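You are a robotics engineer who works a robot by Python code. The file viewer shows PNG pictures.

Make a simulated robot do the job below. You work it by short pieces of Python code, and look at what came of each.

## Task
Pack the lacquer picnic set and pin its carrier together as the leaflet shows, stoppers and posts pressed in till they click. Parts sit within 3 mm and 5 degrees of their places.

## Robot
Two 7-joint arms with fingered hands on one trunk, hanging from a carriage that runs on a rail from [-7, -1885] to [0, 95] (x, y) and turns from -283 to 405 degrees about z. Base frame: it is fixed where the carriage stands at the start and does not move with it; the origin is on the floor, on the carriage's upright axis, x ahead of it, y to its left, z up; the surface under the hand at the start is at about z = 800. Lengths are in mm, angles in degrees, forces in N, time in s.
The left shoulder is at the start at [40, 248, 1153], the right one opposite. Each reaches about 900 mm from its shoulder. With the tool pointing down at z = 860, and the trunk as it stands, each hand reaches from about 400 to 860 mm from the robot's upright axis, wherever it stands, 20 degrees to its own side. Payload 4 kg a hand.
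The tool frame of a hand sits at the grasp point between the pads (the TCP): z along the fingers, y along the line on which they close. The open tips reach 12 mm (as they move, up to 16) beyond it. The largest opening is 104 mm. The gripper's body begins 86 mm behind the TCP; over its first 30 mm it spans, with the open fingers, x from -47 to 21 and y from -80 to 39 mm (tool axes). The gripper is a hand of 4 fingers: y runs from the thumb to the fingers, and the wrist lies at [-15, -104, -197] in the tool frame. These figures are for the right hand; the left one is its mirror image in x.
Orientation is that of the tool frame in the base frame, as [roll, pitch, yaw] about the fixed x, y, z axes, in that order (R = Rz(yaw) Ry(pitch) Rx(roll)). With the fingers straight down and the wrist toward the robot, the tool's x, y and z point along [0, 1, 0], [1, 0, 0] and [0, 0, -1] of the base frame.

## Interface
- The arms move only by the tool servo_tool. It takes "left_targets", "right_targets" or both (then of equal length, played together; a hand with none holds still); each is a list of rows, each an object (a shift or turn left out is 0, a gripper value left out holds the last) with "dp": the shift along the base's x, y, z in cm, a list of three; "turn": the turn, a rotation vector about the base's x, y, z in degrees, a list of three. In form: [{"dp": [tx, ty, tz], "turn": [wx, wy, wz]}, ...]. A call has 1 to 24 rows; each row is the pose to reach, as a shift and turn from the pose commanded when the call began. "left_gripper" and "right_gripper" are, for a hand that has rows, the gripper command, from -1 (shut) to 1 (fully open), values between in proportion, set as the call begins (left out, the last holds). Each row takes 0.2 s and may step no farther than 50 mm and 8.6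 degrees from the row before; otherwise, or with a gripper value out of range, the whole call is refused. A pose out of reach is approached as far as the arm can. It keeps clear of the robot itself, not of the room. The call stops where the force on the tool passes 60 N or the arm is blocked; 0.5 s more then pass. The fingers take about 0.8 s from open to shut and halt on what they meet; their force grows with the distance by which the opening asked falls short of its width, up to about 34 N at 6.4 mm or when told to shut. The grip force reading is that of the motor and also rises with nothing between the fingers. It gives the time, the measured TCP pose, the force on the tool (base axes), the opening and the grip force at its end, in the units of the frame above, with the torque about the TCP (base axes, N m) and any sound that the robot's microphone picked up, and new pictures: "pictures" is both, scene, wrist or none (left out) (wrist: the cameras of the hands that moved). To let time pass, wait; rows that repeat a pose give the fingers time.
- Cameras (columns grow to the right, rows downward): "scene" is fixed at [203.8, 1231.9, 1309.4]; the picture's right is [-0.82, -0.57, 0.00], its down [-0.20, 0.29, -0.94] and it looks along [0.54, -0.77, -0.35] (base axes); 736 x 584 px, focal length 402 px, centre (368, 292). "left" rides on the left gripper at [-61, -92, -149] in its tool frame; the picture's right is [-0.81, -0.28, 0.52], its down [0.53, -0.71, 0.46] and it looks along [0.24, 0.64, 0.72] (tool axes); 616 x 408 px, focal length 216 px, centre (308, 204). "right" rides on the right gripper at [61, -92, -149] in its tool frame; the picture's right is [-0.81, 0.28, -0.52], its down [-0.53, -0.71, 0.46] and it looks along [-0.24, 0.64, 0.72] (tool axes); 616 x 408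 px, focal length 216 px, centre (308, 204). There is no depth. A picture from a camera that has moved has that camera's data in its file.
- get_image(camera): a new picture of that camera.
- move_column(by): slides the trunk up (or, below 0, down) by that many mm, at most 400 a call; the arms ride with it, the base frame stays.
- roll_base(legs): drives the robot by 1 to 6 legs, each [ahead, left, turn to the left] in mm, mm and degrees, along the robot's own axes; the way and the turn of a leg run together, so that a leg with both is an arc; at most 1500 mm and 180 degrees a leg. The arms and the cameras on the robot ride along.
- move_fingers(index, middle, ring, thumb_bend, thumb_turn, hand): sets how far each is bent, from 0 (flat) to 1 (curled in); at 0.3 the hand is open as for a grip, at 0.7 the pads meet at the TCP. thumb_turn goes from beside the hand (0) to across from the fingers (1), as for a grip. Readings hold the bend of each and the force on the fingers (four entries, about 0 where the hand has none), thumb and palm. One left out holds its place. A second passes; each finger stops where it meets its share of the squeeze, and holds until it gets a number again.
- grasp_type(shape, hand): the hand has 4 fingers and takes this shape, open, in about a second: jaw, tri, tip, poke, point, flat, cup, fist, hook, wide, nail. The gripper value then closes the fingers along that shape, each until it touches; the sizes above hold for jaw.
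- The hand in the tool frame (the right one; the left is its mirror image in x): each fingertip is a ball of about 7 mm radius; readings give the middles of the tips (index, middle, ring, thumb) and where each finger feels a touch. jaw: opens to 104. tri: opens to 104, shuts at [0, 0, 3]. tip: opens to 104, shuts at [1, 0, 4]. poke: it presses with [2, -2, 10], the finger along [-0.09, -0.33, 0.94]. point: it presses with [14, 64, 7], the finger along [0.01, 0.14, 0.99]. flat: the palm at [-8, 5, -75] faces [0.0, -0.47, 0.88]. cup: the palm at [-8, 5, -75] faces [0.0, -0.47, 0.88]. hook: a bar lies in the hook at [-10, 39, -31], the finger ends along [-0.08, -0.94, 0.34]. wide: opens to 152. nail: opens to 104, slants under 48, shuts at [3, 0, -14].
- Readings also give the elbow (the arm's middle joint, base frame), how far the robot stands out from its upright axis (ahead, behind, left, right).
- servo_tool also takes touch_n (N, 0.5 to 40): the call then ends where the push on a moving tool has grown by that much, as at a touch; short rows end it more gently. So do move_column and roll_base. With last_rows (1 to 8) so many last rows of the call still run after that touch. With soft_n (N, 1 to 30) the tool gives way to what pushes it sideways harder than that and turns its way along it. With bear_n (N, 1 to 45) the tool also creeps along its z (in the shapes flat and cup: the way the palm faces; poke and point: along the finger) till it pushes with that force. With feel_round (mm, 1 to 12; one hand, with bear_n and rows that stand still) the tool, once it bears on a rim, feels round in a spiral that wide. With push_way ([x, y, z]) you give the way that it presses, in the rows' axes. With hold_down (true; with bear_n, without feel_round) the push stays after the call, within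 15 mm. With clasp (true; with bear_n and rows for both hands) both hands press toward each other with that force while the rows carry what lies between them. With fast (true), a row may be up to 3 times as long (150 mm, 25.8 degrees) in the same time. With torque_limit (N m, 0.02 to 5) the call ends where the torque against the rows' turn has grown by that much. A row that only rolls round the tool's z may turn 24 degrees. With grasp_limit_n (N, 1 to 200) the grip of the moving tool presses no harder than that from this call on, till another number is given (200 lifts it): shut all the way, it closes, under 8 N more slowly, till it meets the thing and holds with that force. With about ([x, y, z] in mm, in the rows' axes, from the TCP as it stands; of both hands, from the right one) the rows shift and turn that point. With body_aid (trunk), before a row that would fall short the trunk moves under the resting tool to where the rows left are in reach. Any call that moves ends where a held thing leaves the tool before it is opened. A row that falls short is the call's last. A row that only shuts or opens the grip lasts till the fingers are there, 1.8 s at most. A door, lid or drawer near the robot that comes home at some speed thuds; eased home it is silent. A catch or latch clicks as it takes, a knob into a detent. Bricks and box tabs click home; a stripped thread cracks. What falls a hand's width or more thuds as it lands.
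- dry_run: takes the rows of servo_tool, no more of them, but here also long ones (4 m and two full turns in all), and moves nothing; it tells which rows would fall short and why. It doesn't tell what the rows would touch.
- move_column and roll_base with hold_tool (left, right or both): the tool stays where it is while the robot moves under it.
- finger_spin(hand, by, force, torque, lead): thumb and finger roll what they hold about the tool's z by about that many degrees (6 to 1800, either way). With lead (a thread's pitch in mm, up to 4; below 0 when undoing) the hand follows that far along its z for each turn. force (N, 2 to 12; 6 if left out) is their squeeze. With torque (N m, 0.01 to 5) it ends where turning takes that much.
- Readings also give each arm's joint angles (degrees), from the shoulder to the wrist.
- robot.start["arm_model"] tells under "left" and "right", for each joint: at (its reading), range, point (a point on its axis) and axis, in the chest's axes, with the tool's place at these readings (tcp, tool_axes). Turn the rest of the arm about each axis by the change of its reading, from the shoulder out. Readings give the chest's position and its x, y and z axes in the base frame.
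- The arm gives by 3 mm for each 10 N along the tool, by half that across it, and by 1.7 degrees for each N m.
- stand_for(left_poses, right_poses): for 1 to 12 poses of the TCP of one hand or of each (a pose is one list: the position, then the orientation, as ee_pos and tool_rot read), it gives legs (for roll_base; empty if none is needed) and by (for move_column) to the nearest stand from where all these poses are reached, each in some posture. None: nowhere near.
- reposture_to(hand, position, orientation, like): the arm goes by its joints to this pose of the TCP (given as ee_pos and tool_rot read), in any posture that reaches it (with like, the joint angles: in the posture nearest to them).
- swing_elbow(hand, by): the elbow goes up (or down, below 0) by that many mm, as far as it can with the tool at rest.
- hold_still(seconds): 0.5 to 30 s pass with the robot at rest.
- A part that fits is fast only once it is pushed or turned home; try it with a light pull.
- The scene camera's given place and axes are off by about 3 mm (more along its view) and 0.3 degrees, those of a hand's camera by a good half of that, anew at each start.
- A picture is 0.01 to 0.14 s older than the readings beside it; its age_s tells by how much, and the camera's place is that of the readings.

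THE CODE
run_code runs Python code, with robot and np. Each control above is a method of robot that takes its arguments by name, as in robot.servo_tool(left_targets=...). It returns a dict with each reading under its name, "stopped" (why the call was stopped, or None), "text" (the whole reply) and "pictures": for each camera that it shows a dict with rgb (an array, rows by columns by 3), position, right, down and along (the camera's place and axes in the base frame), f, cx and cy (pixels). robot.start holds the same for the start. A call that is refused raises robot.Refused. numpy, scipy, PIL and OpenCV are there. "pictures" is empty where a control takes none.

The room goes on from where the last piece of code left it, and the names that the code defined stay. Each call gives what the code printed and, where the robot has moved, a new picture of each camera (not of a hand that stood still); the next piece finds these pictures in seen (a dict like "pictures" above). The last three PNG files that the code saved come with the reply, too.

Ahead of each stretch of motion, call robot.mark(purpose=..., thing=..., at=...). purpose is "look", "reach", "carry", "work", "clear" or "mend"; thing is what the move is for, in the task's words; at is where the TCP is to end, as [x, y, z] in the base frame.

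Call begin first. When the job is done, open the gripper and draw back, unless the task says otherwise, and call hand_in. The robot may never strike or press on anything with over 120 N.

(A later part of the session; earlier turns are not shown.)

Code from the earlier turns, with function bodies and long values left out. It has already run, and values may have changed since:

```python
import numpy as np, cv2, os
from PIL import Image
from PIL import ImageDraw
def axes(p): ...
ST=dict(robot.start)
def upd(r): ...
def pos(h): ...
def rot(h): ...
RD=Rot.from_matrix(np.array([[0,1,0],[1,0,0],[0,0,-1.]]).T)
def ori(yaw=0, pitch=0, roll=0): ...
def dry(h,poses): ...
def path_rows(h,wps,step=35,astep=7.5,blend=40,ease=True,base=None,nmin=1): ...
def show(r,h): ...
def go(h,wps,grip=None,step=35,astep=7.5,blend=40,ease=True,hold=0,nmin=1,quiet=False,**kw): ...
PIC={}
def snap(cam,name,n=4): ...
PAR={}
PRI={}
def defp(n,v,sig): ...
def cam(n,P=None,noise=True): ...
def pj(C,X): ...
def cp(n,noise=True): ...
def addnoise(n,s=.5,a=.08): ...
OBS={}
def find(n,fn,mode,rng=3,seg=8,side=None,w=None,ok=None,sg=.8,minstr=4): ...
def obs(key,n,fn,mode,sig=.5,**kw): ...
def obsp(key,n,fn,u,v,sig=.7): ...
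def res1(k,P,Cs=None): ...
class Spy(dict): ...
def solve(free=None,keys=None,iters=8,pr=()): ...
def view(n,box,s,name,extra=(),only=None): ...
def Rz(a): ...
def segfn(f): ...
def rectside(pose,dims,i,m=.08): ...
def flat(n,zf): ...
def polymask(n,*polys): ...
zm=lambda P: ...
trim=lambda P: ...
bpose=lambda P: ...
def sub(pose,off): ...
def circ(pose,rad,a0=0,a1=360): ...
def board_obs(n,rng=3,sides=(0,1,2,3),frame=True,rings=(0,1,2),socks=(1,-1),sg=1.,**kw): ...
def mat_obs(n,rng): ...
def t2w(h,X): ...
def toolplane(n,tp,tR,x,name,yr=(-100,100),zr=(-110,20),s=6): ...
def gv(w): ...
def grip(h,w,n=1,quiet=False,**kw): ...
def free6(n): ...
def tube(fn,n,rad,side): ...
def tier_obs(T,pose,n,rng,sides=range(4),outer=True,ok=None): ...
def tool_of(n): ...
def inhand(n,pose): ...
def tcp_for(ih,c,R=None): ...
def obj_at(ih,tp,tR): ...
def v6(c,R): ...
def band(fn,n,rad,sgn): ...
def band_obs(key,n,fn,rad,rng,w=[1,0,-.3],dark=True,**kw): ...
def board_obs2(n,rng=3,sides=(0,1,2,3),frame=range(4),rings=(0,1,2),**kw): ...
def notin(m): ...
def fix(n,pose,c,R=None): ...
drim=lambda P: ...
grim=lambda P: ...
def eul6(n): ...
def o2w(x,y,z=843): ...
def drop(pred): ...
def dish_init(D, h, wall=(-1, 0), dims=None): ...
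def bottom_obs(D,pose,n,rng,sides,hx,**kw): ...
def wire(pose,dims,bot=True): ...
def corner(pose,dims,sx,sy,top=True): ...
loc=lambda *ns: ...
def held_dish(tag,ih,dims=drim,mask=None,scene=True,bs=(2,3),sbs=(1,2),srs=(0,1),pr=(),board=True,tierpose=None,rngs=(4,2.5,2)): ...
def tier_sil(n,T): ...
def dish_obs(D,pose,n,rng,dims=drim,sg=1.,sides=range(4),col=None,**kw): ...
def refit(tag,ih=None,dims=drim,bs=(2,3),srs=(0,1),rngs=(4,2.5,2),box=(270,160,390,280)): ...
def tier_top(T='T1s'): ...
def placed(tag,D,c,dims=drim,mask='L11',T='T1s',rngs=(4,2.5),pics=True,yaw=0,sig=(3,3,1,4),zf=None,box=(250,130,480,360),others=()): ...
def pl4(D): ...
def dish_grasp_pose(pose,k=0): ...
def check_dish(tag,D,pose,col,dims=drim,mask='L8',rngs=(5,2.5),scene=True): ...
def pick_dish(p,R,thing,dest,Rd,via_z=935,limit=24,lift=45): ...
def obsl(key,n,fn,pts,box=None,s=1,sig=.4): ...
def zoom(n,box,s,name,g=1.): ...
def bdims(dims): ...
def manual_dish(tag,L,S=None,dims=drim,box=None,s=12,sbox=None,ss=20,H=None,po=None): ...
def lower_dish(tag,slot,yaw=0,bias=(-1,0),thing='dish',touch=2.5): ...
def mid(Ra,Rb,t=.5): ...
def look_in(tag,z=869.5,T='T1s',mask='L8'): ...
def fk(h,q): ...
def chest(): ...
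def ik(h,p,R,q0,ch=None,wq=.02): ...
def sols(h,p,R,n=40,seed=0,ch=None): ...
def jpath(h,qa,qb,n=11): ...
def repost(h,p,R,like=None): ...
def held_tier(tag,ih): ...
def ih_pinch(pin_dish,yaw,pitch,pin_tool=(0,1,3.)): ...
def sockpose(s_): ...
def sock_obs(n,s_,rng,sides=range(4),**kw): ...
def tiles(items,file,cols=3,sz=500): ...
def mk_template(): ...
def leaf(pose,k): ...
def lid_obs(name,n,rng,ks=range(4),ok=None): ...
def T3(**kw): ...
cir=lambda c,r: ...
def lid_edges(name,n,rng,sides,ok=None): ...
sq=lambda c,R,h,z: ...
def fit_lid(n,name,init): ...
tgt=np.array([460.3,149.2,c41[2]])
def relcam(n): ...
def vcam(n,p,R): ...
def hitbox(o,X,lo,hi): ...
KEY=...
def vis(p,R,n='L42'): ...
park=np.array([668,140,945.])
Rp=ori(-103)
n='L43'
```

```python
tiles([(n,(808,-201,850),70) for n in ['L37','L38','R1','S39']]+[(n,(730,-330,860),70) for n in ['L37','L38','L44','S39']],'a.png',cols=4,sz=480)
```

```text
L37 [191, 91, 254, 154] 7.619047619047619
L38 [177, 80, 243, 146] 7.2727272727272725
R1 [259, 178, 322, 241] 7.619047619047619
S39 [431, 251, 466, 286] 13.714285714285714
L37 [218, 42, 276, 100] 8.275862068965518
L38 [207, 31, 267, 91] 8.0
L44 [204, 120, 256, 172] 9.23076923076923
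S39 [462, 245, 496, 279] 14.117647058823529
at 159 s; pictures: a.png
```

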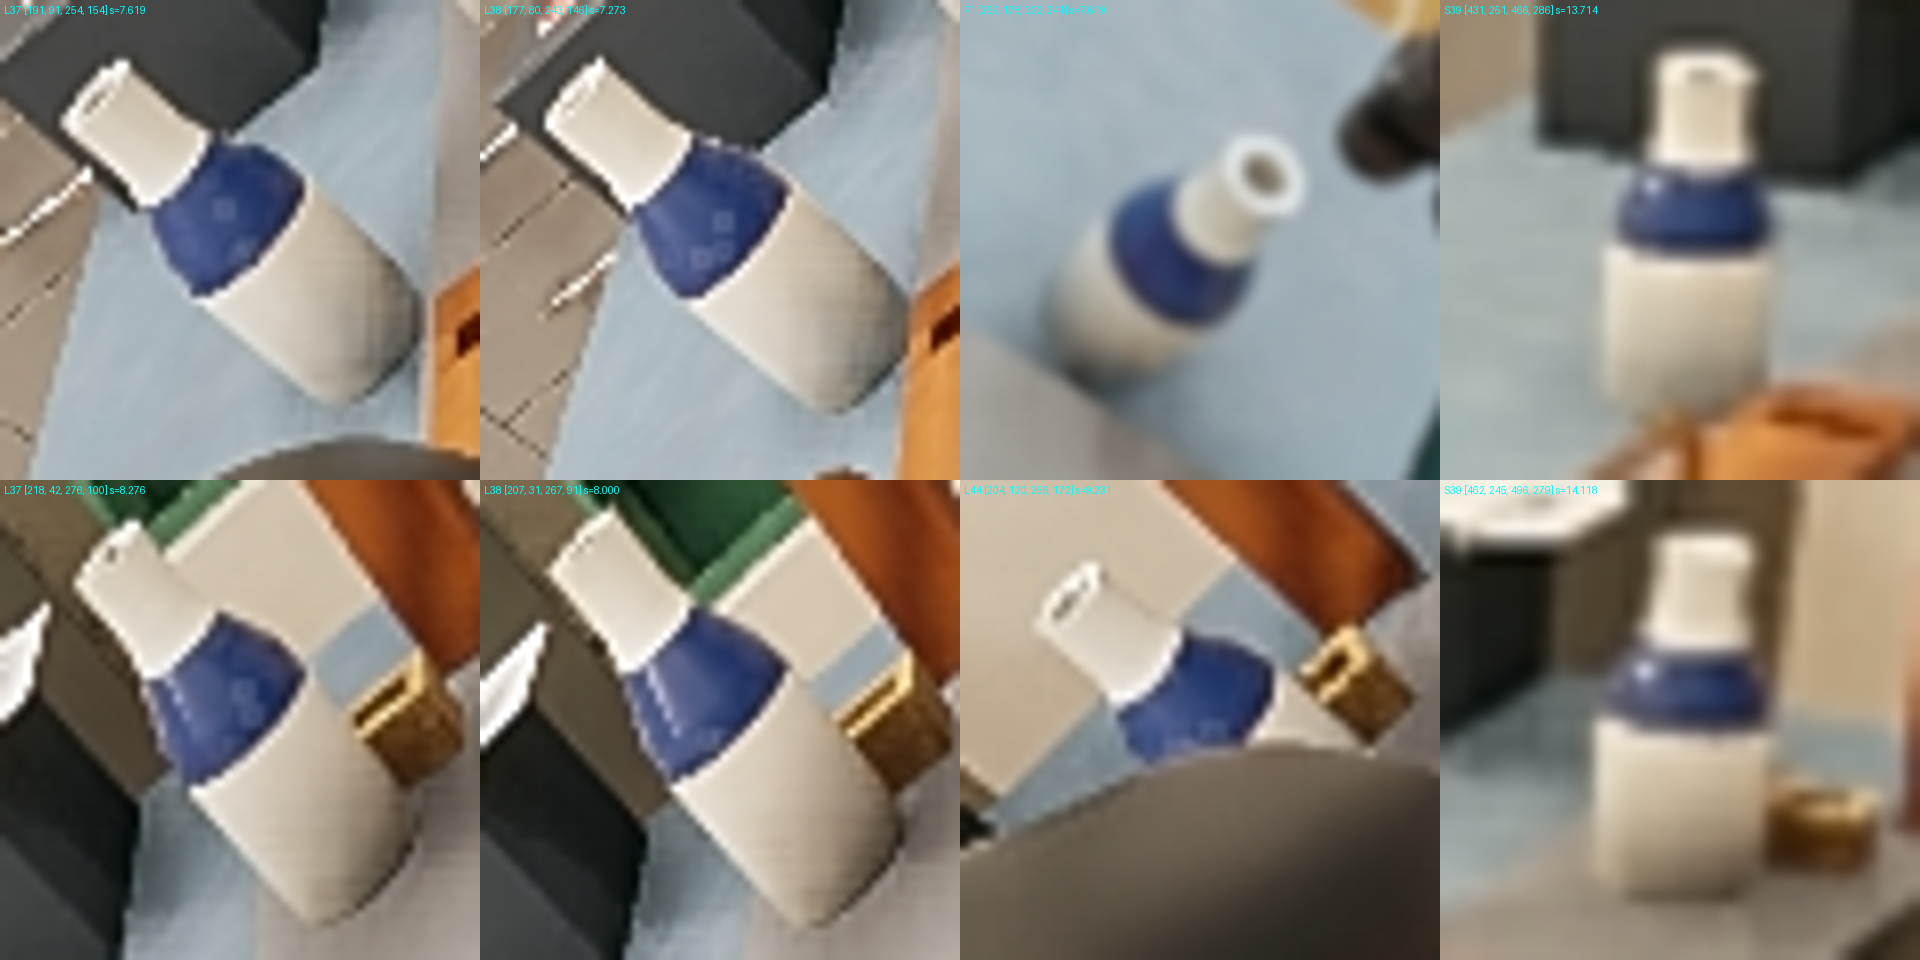

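```python
def camo(n,P): return cam(n,P)[0]
def arc(pose,rz,n,a0=-70,a1=70):
    """circle at (r,z) of a turned thing; angle 0 faces camera n"""
    def fn(P,t):
        c,R=pose(P); r,z=rz(P); d=R.T@(cam(n,P)[0]-c); b=np.arctan2(d[1],d[0])+np.radians(a0+(a1-a0)*np.asarray(t))
        return c+np.stack([r*np.cos(b),r*np.sin(b),0*b+z],1)@R.T
    return fn
def sil(pose,prof,n,sg):
    """silhouette of cone between (r0,z0),(r1,z1)"""
    def fn(P,t):
        c,R=pose(P); r0,z0,r1,z1=prof(P); d=R.T@(cam(n,P)[0]-c); D=np.hypot(d[0],d[1]); k=(r1-r0)/(z1-z0)
        b=np.arctan2(d[1],d[0])+sg*np.arccos(np.clip((r0+k*(d[2]-z0))/D,-1,1)); t=np.asarray(t); r=r0+(r1-r0)*t
        return c+np.stack([r*np.cos(b),r*np.sin(b),z0+(z1-z0)*t],1)@R.T
    return fn
def up3(n): return lambda P:(P[n][:3],np.eye(3))
# flask: body r, blue bottom r,z, blue top r,z, neck r, lip r, height
defp('fl',[23.5,22,46,14,66,11.5,12.5,94],[2,2,5,2,5,2,2,5])
defp('F1',[808,-201,802],[8,8,4]); defp('F2',[730,-330,813.3],[8,8,.3])
def flask_wire(pose,n):
    f=PAR['fl']; t=np.linspace(0,1,40); L_=[]
    for r_,z_ in [(f[0]-3,0),(f[1],f[2]),(f[3],f[4]),(f[6],f[7])]: L_.append(arc(pose,lambda P:(r_,z_),n,-180,180)(PAR,t))
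    for s_ in (1,-1):
        L_.append(sil(pose,lambda P:(f[0],6,f[0],f[2]-3),n,s_)(PAR,t)); L_.append(sil(pose,lambda P:(f[5],f[4]+8,f[5],f[7]-4),n,s_)(PAR,t))
    return L_
def flask_obs(F,pose,n,rng,parts='bTBnt',ok=None):
    ax=pose(PAR)[1][:,2]; c=pose(PAR)[0]
    if 'B' in parts: obs(F+'bb',n,arc(pose,lambda P:P['fl'][1:3],n),'dn',side=ax,w=[.7,.5,-.2],rng=rng,seg=4,minstr=8,ok=ok)
    if 'T' in parts: obs(F+'bt',n,arc(pose,lambda P:P['fl'][3:5],n),'up',side=ax,w=[.7,.5,-.2],rng=rng,seg=4,minstr=8,ok=ok)
    for s_ in (1,-1):
        if 'b' in parts: obs(F+f'sb{s_}',n,sil(pose,lambda P:(P['fl'][0],12,P['fl'][0],40),n,s_),'edge',rng=rng,seg=5,minstr=6,ok=ok,sig=.6)
        if 'n' in parts: obs(F+f'sn{s_}',n,sil(pose,lambda P:(P['fl'][5],P['fl'][4]+9,P['fl'][5],P['fl'][7]-7),n,s_),'edge',rng=rng,seg=4,minstr=8,ok=ok,sig=.6)
def tileview(items,file,cols=4,sz=480,only=None):
    rows=(len(items)+cols-1)//cols; W=Image.new('RGB',(sz*cols,sz*rows))
    for i,(n,X,hw,ex) in enumerate(items):
        C=cam(n); uv=pj(C,np.array([X],float))[0]; dep=(np.array(X)-C[0])@C[1][2]; h=max(6,hw*C[2]/dep)
        box=[int(round(uv[0]-h)),int(round(uv[1]-h))]; box+= [box[0]+int(2*h),box[1]+int(2*h)]; s=sz/(box[2]-box[0])
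        I=view(n,box,s,None,extra=ex,only=only); ImageDraw.Draw(I).text((4,4),f'{n} {box} s={s:.3f}',fill=(0,255,255)); W.paste(I,((i%cols)*sz,(i//cols)*sz))
    W.save(file)
V1=['L37','L38','R1','S39']; V2=['L37','L38','L44','S39']
for n in ['L38']: addnoise(n)
lid_obs('LID','L38',2,ks=[1,2])
# mouth centres picked by hand
obsp('F1top','L37',lambda P:P['F1']+[0,0,P['fl'][7]],191+97/7.619,91+100/7.619); obsp('F1top','L38',lambda P:P['F1']+[0,0,P['fl'][7]],177+(574-480)/7.273,80+97/7.273)
obsp('F1top','R1',lambda P:P['F1']+[0,0,P['fl'][7]],259+(1265-960)/7.619,178+174/7.619); obsp('F1top','S39',lambda P:P['F1']+[0,0,P['fl'][7]],431+(1703-1440)/13.714,251+72/13.714)
obsp('F2top','L37',lambda P:P['F2']+[0,0,P['fl'][7]],218+108/8.276,42+(555-480)/8.276); obsp('F2top','L44',lambda P:P['F2']+[0,0,P['fl'][7]],204+(1070-960)/9.231,120+(602-480)/9.231)
obsp('F2top','S39',lambda P:P['F2']+[0,0,P['fl'][7]],462+(1704-1440)/14.118,245+(548-480)/14.118)
FK=lambda:[k for k in OBS if k[0][:2] in('F1','F2')]
solve(free=loc('F1','F2','fl'),keys=FK(),pr=['F1','F2','fl'])
for rng in (3,2,1.5):
    for n in V1: flask_obs('F1',up3('F1'),n,rng)
    for n in V2: flask_obs('F2',up3('F2'),n,rng)
    solve(free=loc('F1','F2','fl'),keys=FK(),pr=['F1','F2','fl'])
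tileview([(n,PAR['F1']+[0,0,48],70,flask_wire(up3('F1'),n)) for n in V1]+[(n,PAR['F2']+[0,0,48],70,flask_wire(up3('F2'),n)) for n in V2],'a.png',only='F')
```

```text
F1 [ 801.14 -195.35  803.34] +- [1.26 1.61 1.76]
F2 [ 727.28 -325.43  813.3 ] +- [1.85 5.8  0.3 ]
fl [23.5  22.   46.   14.   66.   11.5  12.5  97.47] +- [2.  2.  5.  2.  5.  2.  2.  1.6]
bad []
F1 [ 801.13 -195.66  804.28] +- [0.45 0.58 0.93]
F2 [ 727.92 -324.45  813.33] +- [0.88 2.91 0.3 ]
fl [23.91 24.42 48.2  16.43 71.79 11.83 12.5  96.92] +- [0.28 0.71 0.88 0.94 1.33 0.29 2.   1.03]
bad [('F1sb1', 'R1', 1.02, 1.02), ('F1sn1', 'R1', 1.01, 1.01), ('F1sb-1', 'R1', -2.25, 2.25)]
F1 [ 801.02 -195.66  804.24] +- [0.46 0.58 0.82]
F2 [ 727.87 -324.17  813.33] +- [0.88 2.82 0.3 ]
fl [23.93 24.15 48.21 16.6  72.97 11.66 12.5  96.97] +- [0.27 0.68 0.83 0.78 0.78 0.41 2.   0.97]
bad []
F1 [ 800.99 -195.61  804.27] +- [0.47 0.6  0.82]
F2 [ 727.84 -324.06  813.33] +- [0.88 2.83 0.3 ]
fl [23.9  24.11 48.2  16.56 72.99 11.66 12.5  96.97] +- [0.27 0.72 0.84 0.78 0.78 0.41 2.   0.97]
bad []
at 159 s; pictures: a.png
```

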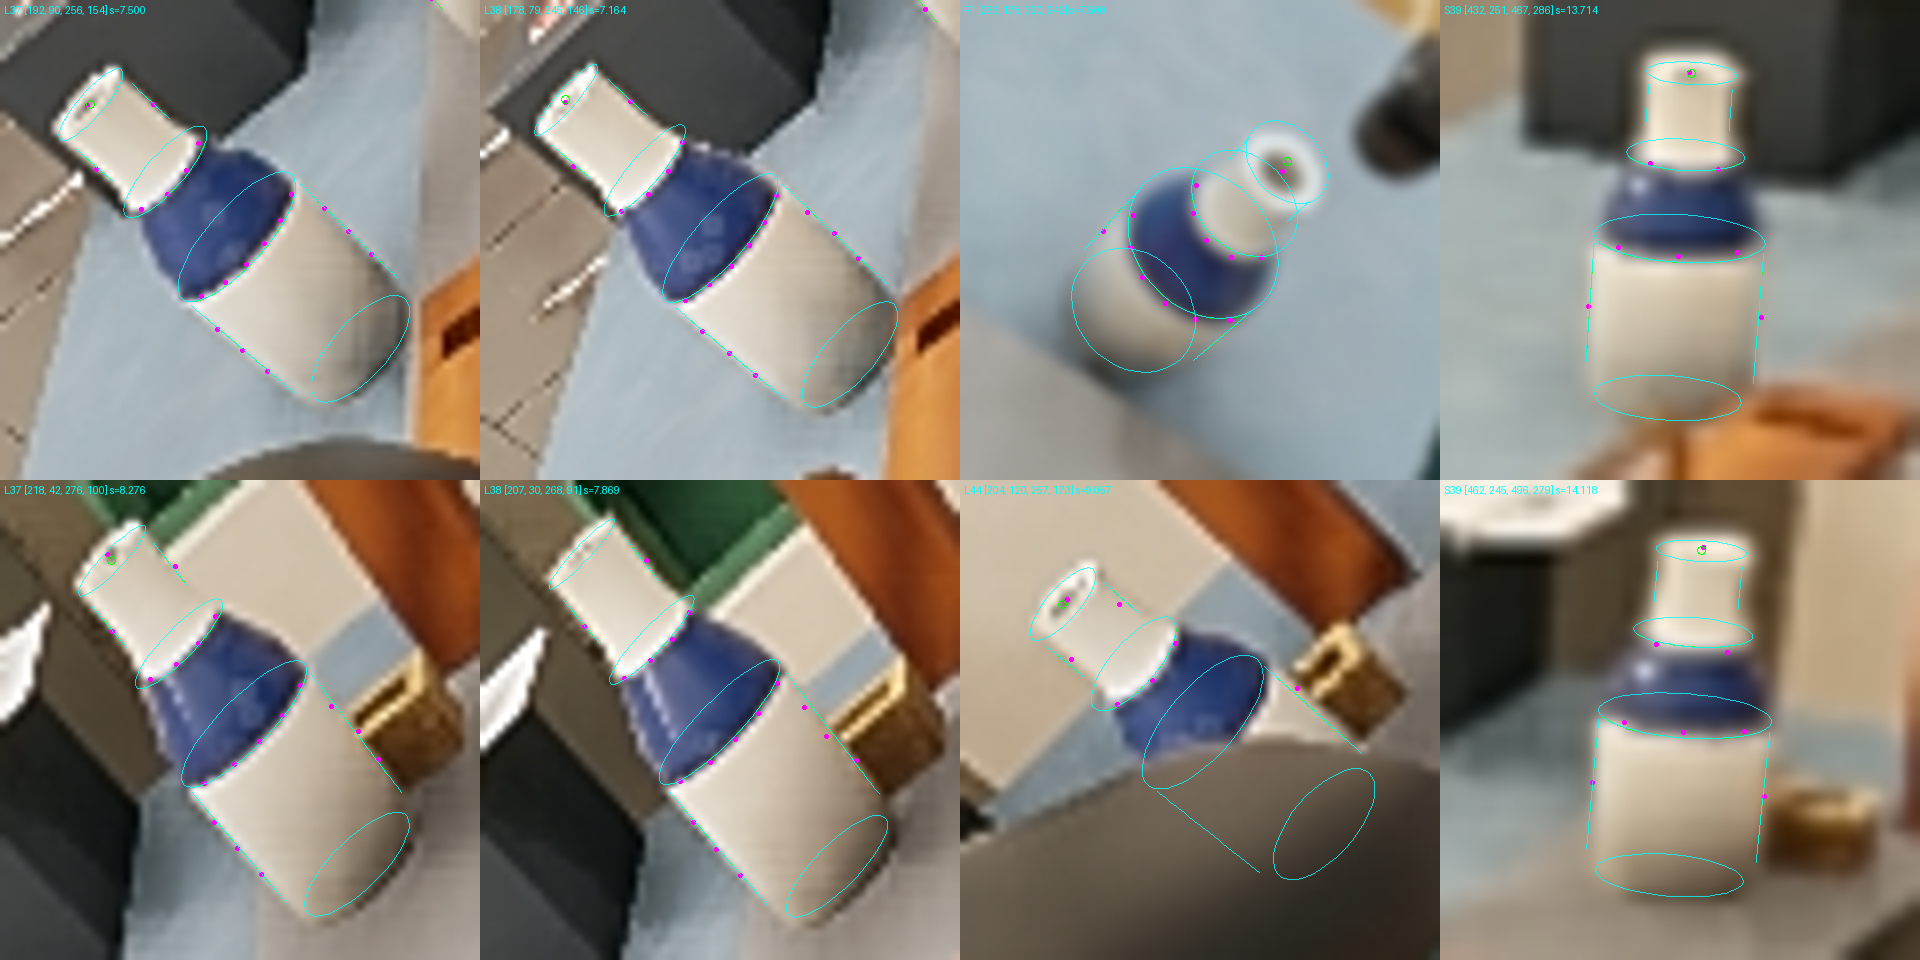

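```python
F1=PAR['F1']; F2=PAR['F2']
print(ST['right_elbow'],ST['right_joint angles'])
ringL=np.array([502.3,40.9,833.3]); ringR=np.array([502.3,-21,833.3])
for y in (0,10):
    print(dry('right',[(F1+[-15,0,140],ori(y)),(F1+[0,0,85],ori(y)),(F1+[-20,0,160],ori(y)),(ringL+[0,0,130],ori(y)),(ringL+[0,0,85],ori(y))]))
tiles([(n,(595,-325,900),110) for n in ['L37','L44','R1','L43']]+[(n,(675,-430,900),110) for n in ['L37','L44','R1','L43']],'a.png',cols=4,sz=480)
```

```text
[317.7, -299.2, 994.3] [55.3, 10.7, -18.2, 98.8, 16.7, -112.5, 21.0]
every row is in reach
right fingertips at the last pose, as now bent (base frame): [[560.0, 48.0, 915.0], [561.0, 31.0, 914.0], [561.0, 14.0, 918.0], [443.0, 41.0, 916.0]]
every row is in reach
right fingertips at the last pose, as now bent (base frame): [[558.0, 58.0, 915.0], [562.0, 41.0, 914.0], [565.0, 25.0, 918.0], [444.0, 31.0, 916.0]]
L37 [228, -40, 335, 67] 4.485981308411215
L44 [211, 53, 301, 143] 5.333333333333333
R1 [256, 268, 399, 411] 3.3566433566433567
L43 [201, 59, 288, 146] 5.517241379310345
L37 [209, -19, 298, 70] 5.393258426966292
L44 [186, 70, 264, 148] 6.153846153846154
R1 [323, 255, 439, 371] 4.137931034482759
L43 [187, 63, 261, 137] 6.486486486486487
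at 159 s; pictures: scene, a.png
```

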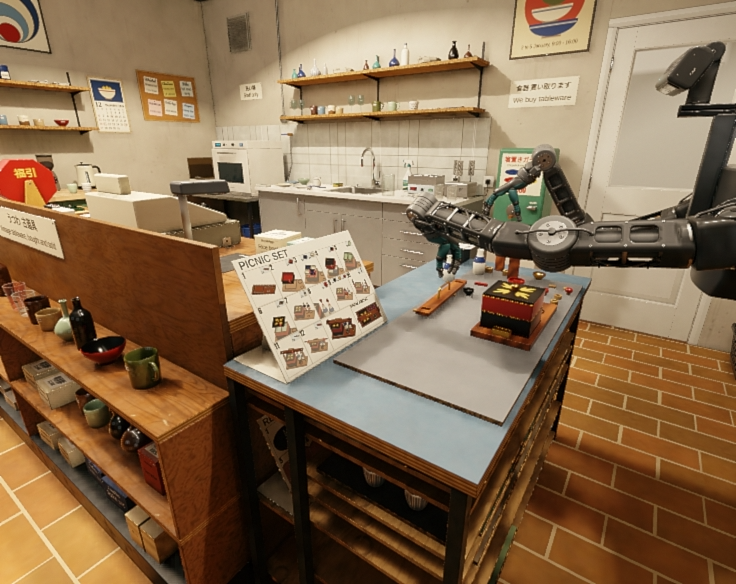

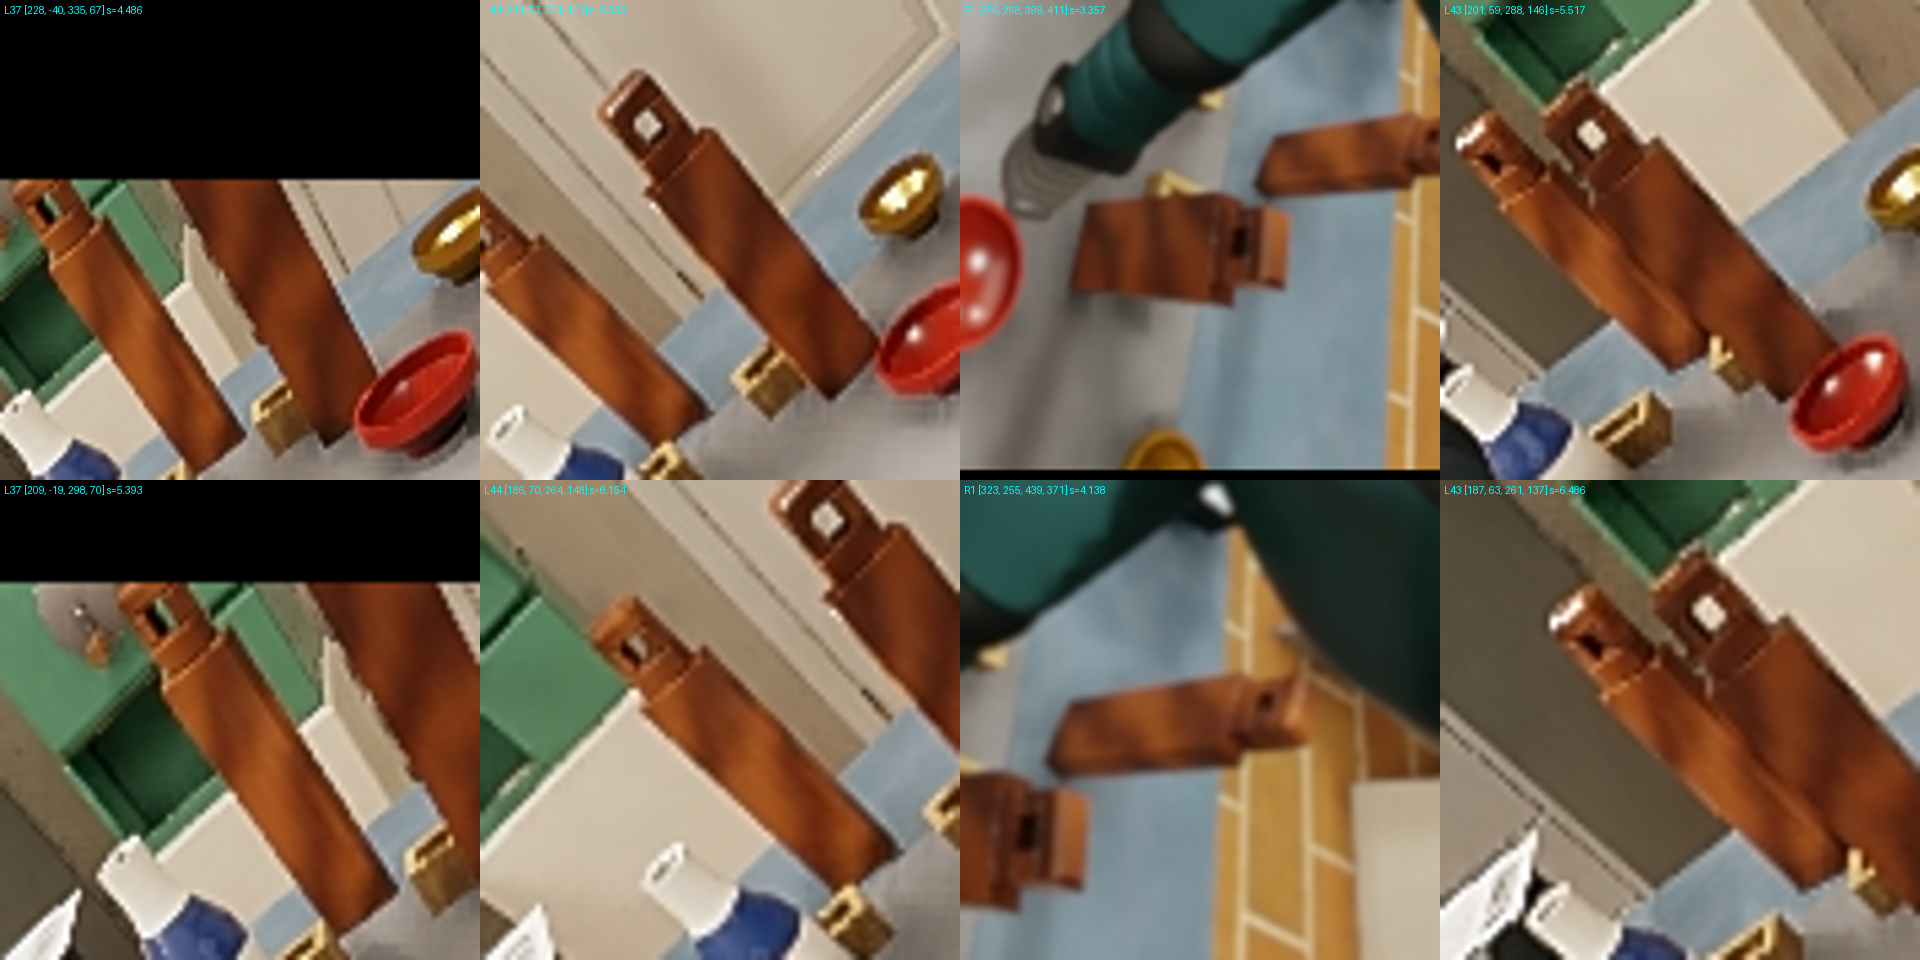

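```python
defp('post',[19.8,6.8,135,14,6.5,175,160],[1,1,10,2,1,10,10])  # half w, half t, shoulder z, tenon half w, half t, top z, hole z
defp('PA',[595,-325,813.3,0],[15,15,.3,30]); defp('PB',[675,-430,803.5,-30],[15,15,1,30])
def up4(n): return lambda P:(P[n][:3],Rz(P[n][3]))
def ppt(pose,f): return lambda P:pose(P)[0]+pose(P)[1]@np.array(f(P['post']),float)
PT={'bf':lambda q:(q[0],q[1],0),'bn':lambda q:(-q[0],q[1],0),'sf':lambda q:(q[0],q[1],q[2]),'sn':lambda q:(-q[0],q[1],q[2]),'h':lambda q:(0,q[4],q[6]),'hm':lambda q:(0,0,q[6]),'tf':lambda q:(q[3],q[4],q[5]),'tn':lambda q:(-q[3],q[4],q[5])}
def pk(Pn,n,bx,**kw):
    a,b,s,ox,oy=bx
    for k,(u,v) in kw.items(): obsp(Pn+k,n,ppt(up4(Pn),PT[k]),a+(u-ox)/s,b+(v-oy)/s)
pk('PA','L44',(211,53,5.333,480,0),sf=(648,193),sn=(706,131),bf=(832,401),bn=(876,337),hm=(648,125),tf=(600,118),tn=(636,72))
pk('PA','R1',(256,268,3.357,960,0),bf=(1087,202),bn=(1071,290),sf=(1222,196),sn=(1212,303),h=(1240,240),tf=(1268,209),tn=(1262,288))
pk('PA','L43',(201,59,5.517,1440,0),sn=(1657,140),hm=(1590,134),bf=(1788,401))
pk('PB','L37',(209,-19,5.393,0,480),sf=(168,690),sn=(226,632),bf=(343,936),bn=(398,893),hm=(158,615))
pk('PB','L44',(186,70,6.154,480,480),sf=(643,703),sn=(703,650),bn=(894,853),hm=(636,650))
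pk('PB','R1',(323,255,4.138,960,480),bf=(1072,700),bn=(1047,758),sf=(1246,677),sn=(1230,738),h=(1264,702))
solve(free=loc('PA','PB','post'),keys=[k for k in OBS if k[0][:2] in('PA','PB')],pr=['PA','PB','post'])
def boxw(c,R,hx,hy,z0,z1):
    s=[(1,1),(-1,1),(-1,-1),(1,-1),(1,1)]; L_=[np.array([c+R@np.array([a*hx,b*hy,z]) for a,b in s]) for z in (z0,z1)]
    return L_+[np.array([L_[0][i],L_[1][i]]) for i in range(4)]
def post_wire(pose):
    c,R=pose(PAR); q=PAR['post']; return boxw(c,R,q[0],q[1],0,q[2])+boxw(c,R,q[3],q[4],q[2],q[5])
tileview([(n,PAR['PA'][:3]+[0,0,88],110,post_wire(up4('PA'))) for n in ['L37','L44','R1','L43']]+[(n,PAR['PB'][:3]+[0,0,88],110,post_wire(up4('PB'))) for n in ['L37','L44','R1','L43']],'a.png',only='P')
```

```text
PA [ 587.66 -313.65  813.61    6.62] +- [0.38 0.9  0.29 1.69]
PB [ 675.58 -430.59  803.29  -16.92] +- [0.62 1.35 0.67 2.36]
post [ 18.76   5.3  124.21  12.83   7.72 156.59 141.76] +- [0.35 0.8  0.67 0.51 0.79 0.94 0.8 ]
bad [('PAsn', 'L44', 0.77, 1.21), ('PAbn', 'L44', 2.21, 2.21), ('PAtn', 'L44', 1.29, 2.04), ('PAh', 'R1', 1.06, 1.18), ('PAsn', 'L43', 1.14, 1.29), ('PBbn', 'L37', 1.0, 1.49), ('PBhm', 'L37', 0.13, 1.18), ('PBsf', 'R1', -0.05, 1.38), ('PBsn', 'R1', 1.05, 1.34), ('PBh', 'R1', 0.46, 1.28)]
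at 159 s; pictures: a.png
```

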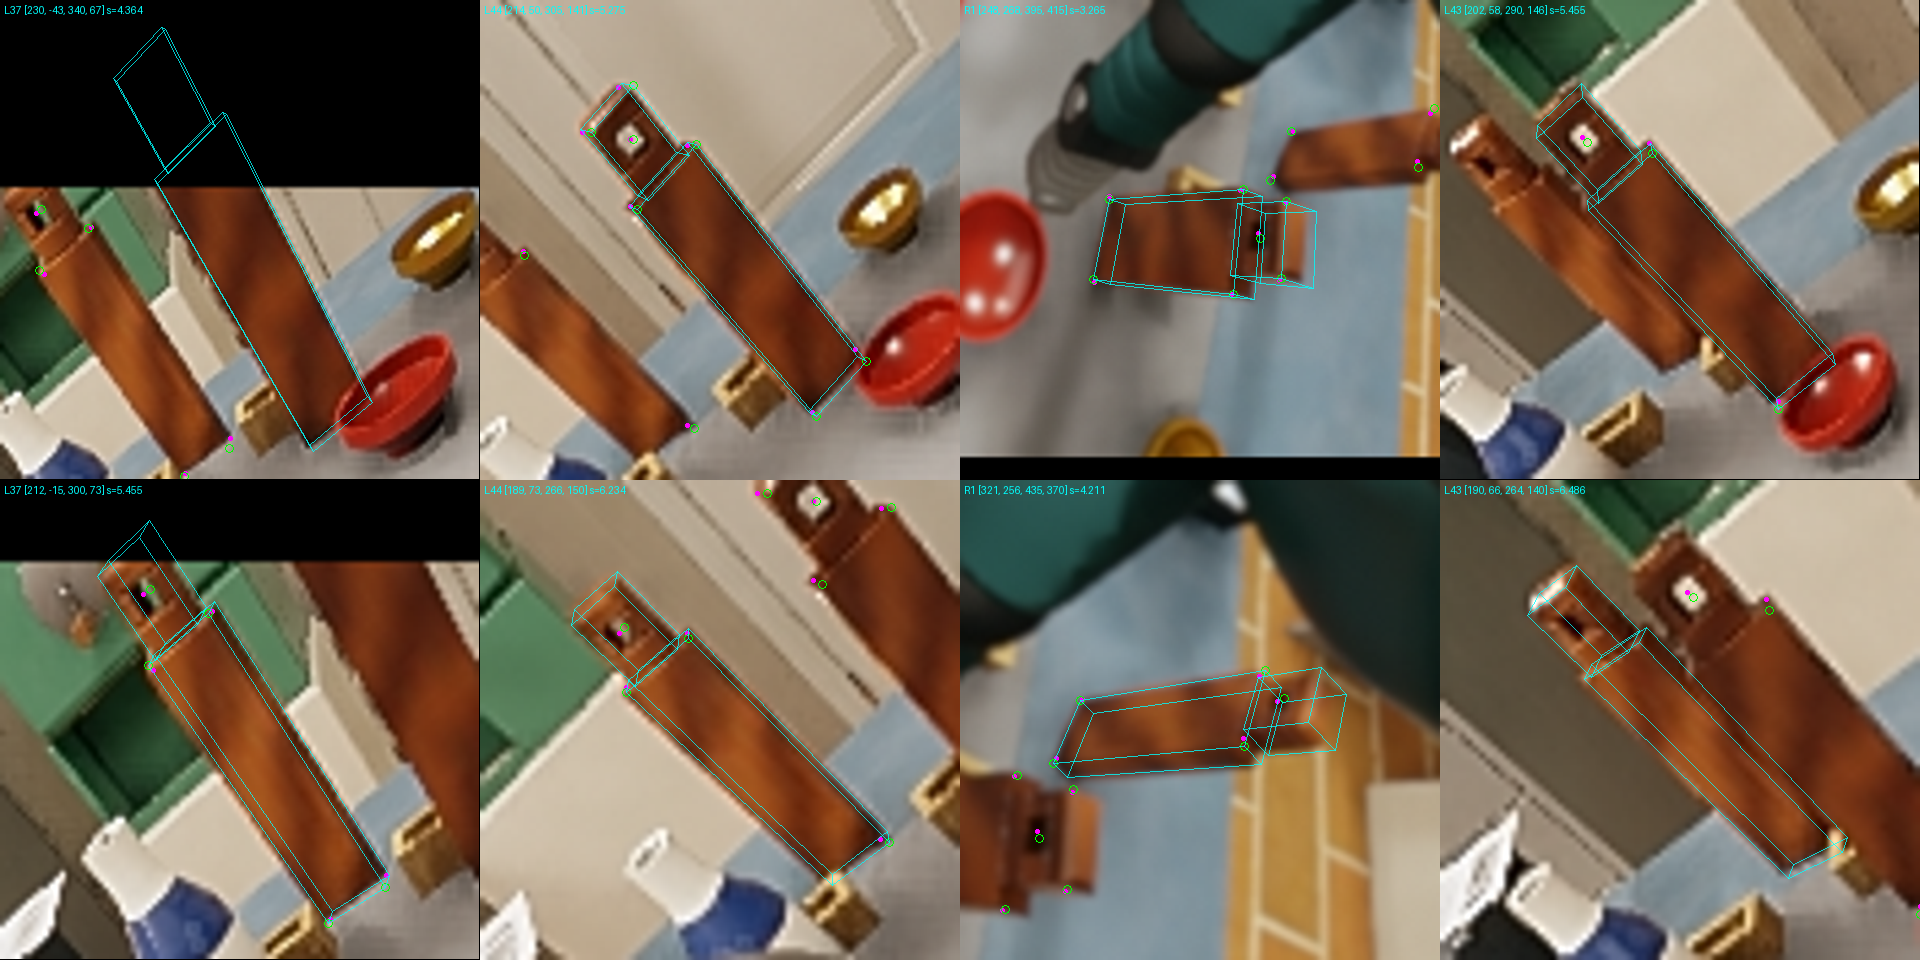

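```python
robot.mark(purpose='reach',thing='first flask',at=[float(F1[0]),float(F1[1]),float(F1[2]+87)])
r=upd(robot.grasp_type(shape='tri',hand='right'))
r=go('right',[(F1+[-40,3,185],RD),(F1+[-1,0,122],RD)],grip=gv(48),step=34,blend=45)
snap('right','R2');snap('scene','S45');snap('left','L45')
print(r['right_fingertips'],r['right_elbow'],r['right_joint angles'])
zoom('R2',(0,0,616,408),2.5,'a.png')
```

```text
right pos [ 801.3 -194.3  925.6] rot [-0.1  0.  -0.2] F [0.1, 0.3, -0.8] T [0.03, 0.04, 0.01] w 46.9 ff [0.1, 0.1, 0.0, 0.1, 0.0, 0.0] stop None t 162.3
[[8.4, 30.9, 3.8], [-8.6, 31.6, 3.9], [-23.9, -7.3, -54.6], [-0.8, -32.3, 3.5]] [354.4, -268.4, 1063.0] [69.2, 6.0, -26.8, 39.4, 20.1, -68.1, 12.6]
at 162 s; pictures: scene, right, a.png
```

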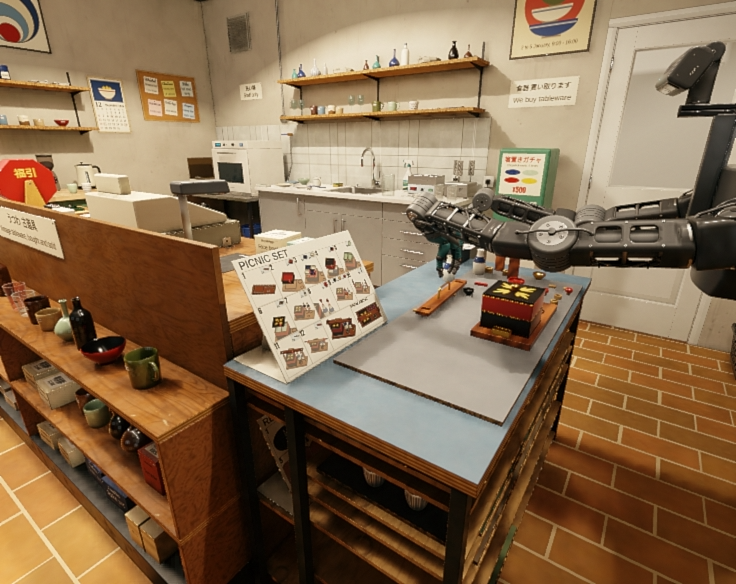

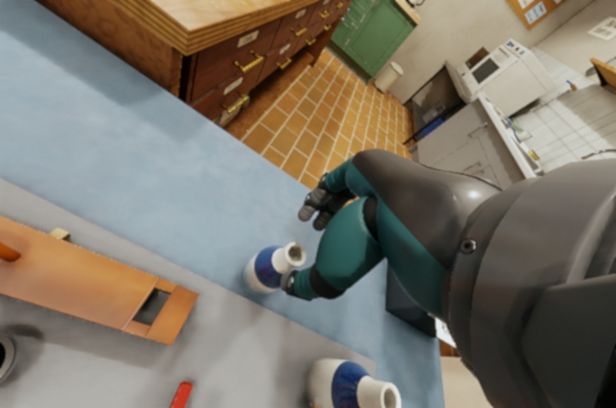

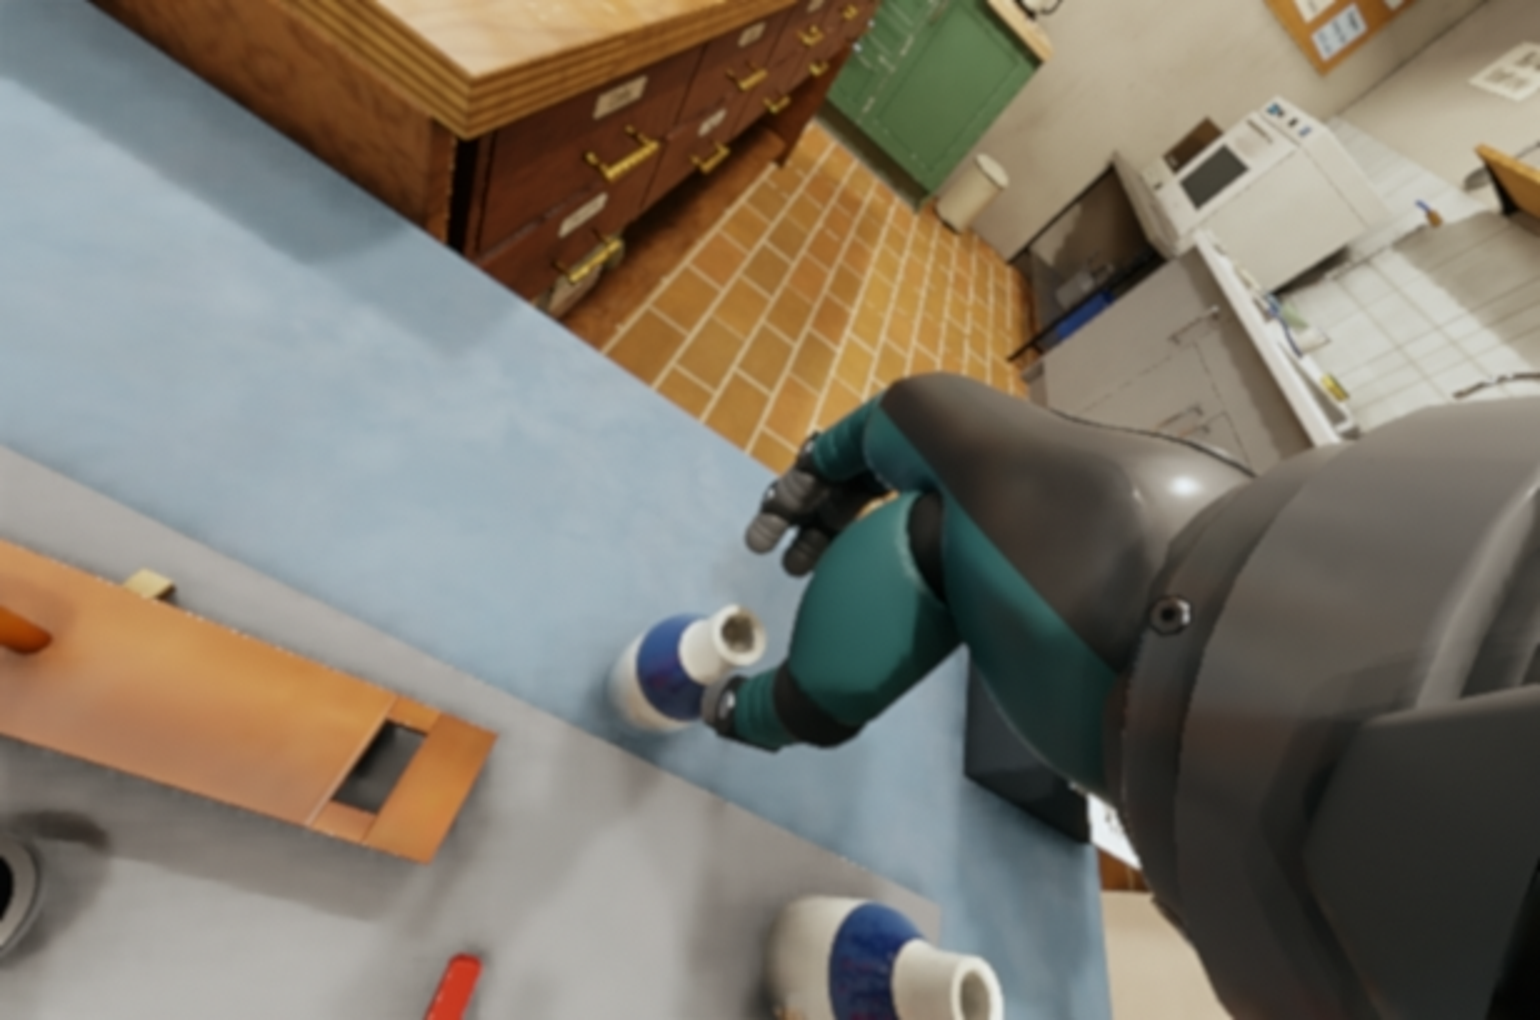

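```python
tiles([('R2',(718,-122,838),42),('R1',(718,-122,838),42),('L37',(718,-122,838),42),('L38',(718,-122,838),42),('L44',(712,190,838),42),('R1',(712,190,838),42),('L43',(712,190,838),42),('L38',(712,190,838),42)],'a.png',cols=4,sz=480)
tiles([('R2',PAR['F1']+[0,0,55],55),('R2',PAR['F2']+[0,0,55],65)],'b.png',cols=2,sz=700)
```

```text
R2 [100, 268, 204, 372] 4.615384615384615
R1 [215, 203, 259, 247] 10.909090909090908
L37 [235, 104, 279, 148] 10.909090909090908
L38 [221, 92, 267, 138] 10.434782608695652
L44 [316, 302, 395, 381] 6.075949367088608
R1 [25, 95, 80, 150] 8.727272727272727
L43 [181, 328, 237, 384] 8.571428571428571
L38 [191, 251, 280, 340] 5.393258426966292
R2 [226, 213, 329, 316] 6.796116504854369
R2 [300, 325, 436, 461] 5.147058823529412
at 162 s; pictures: a.png, b.png
```

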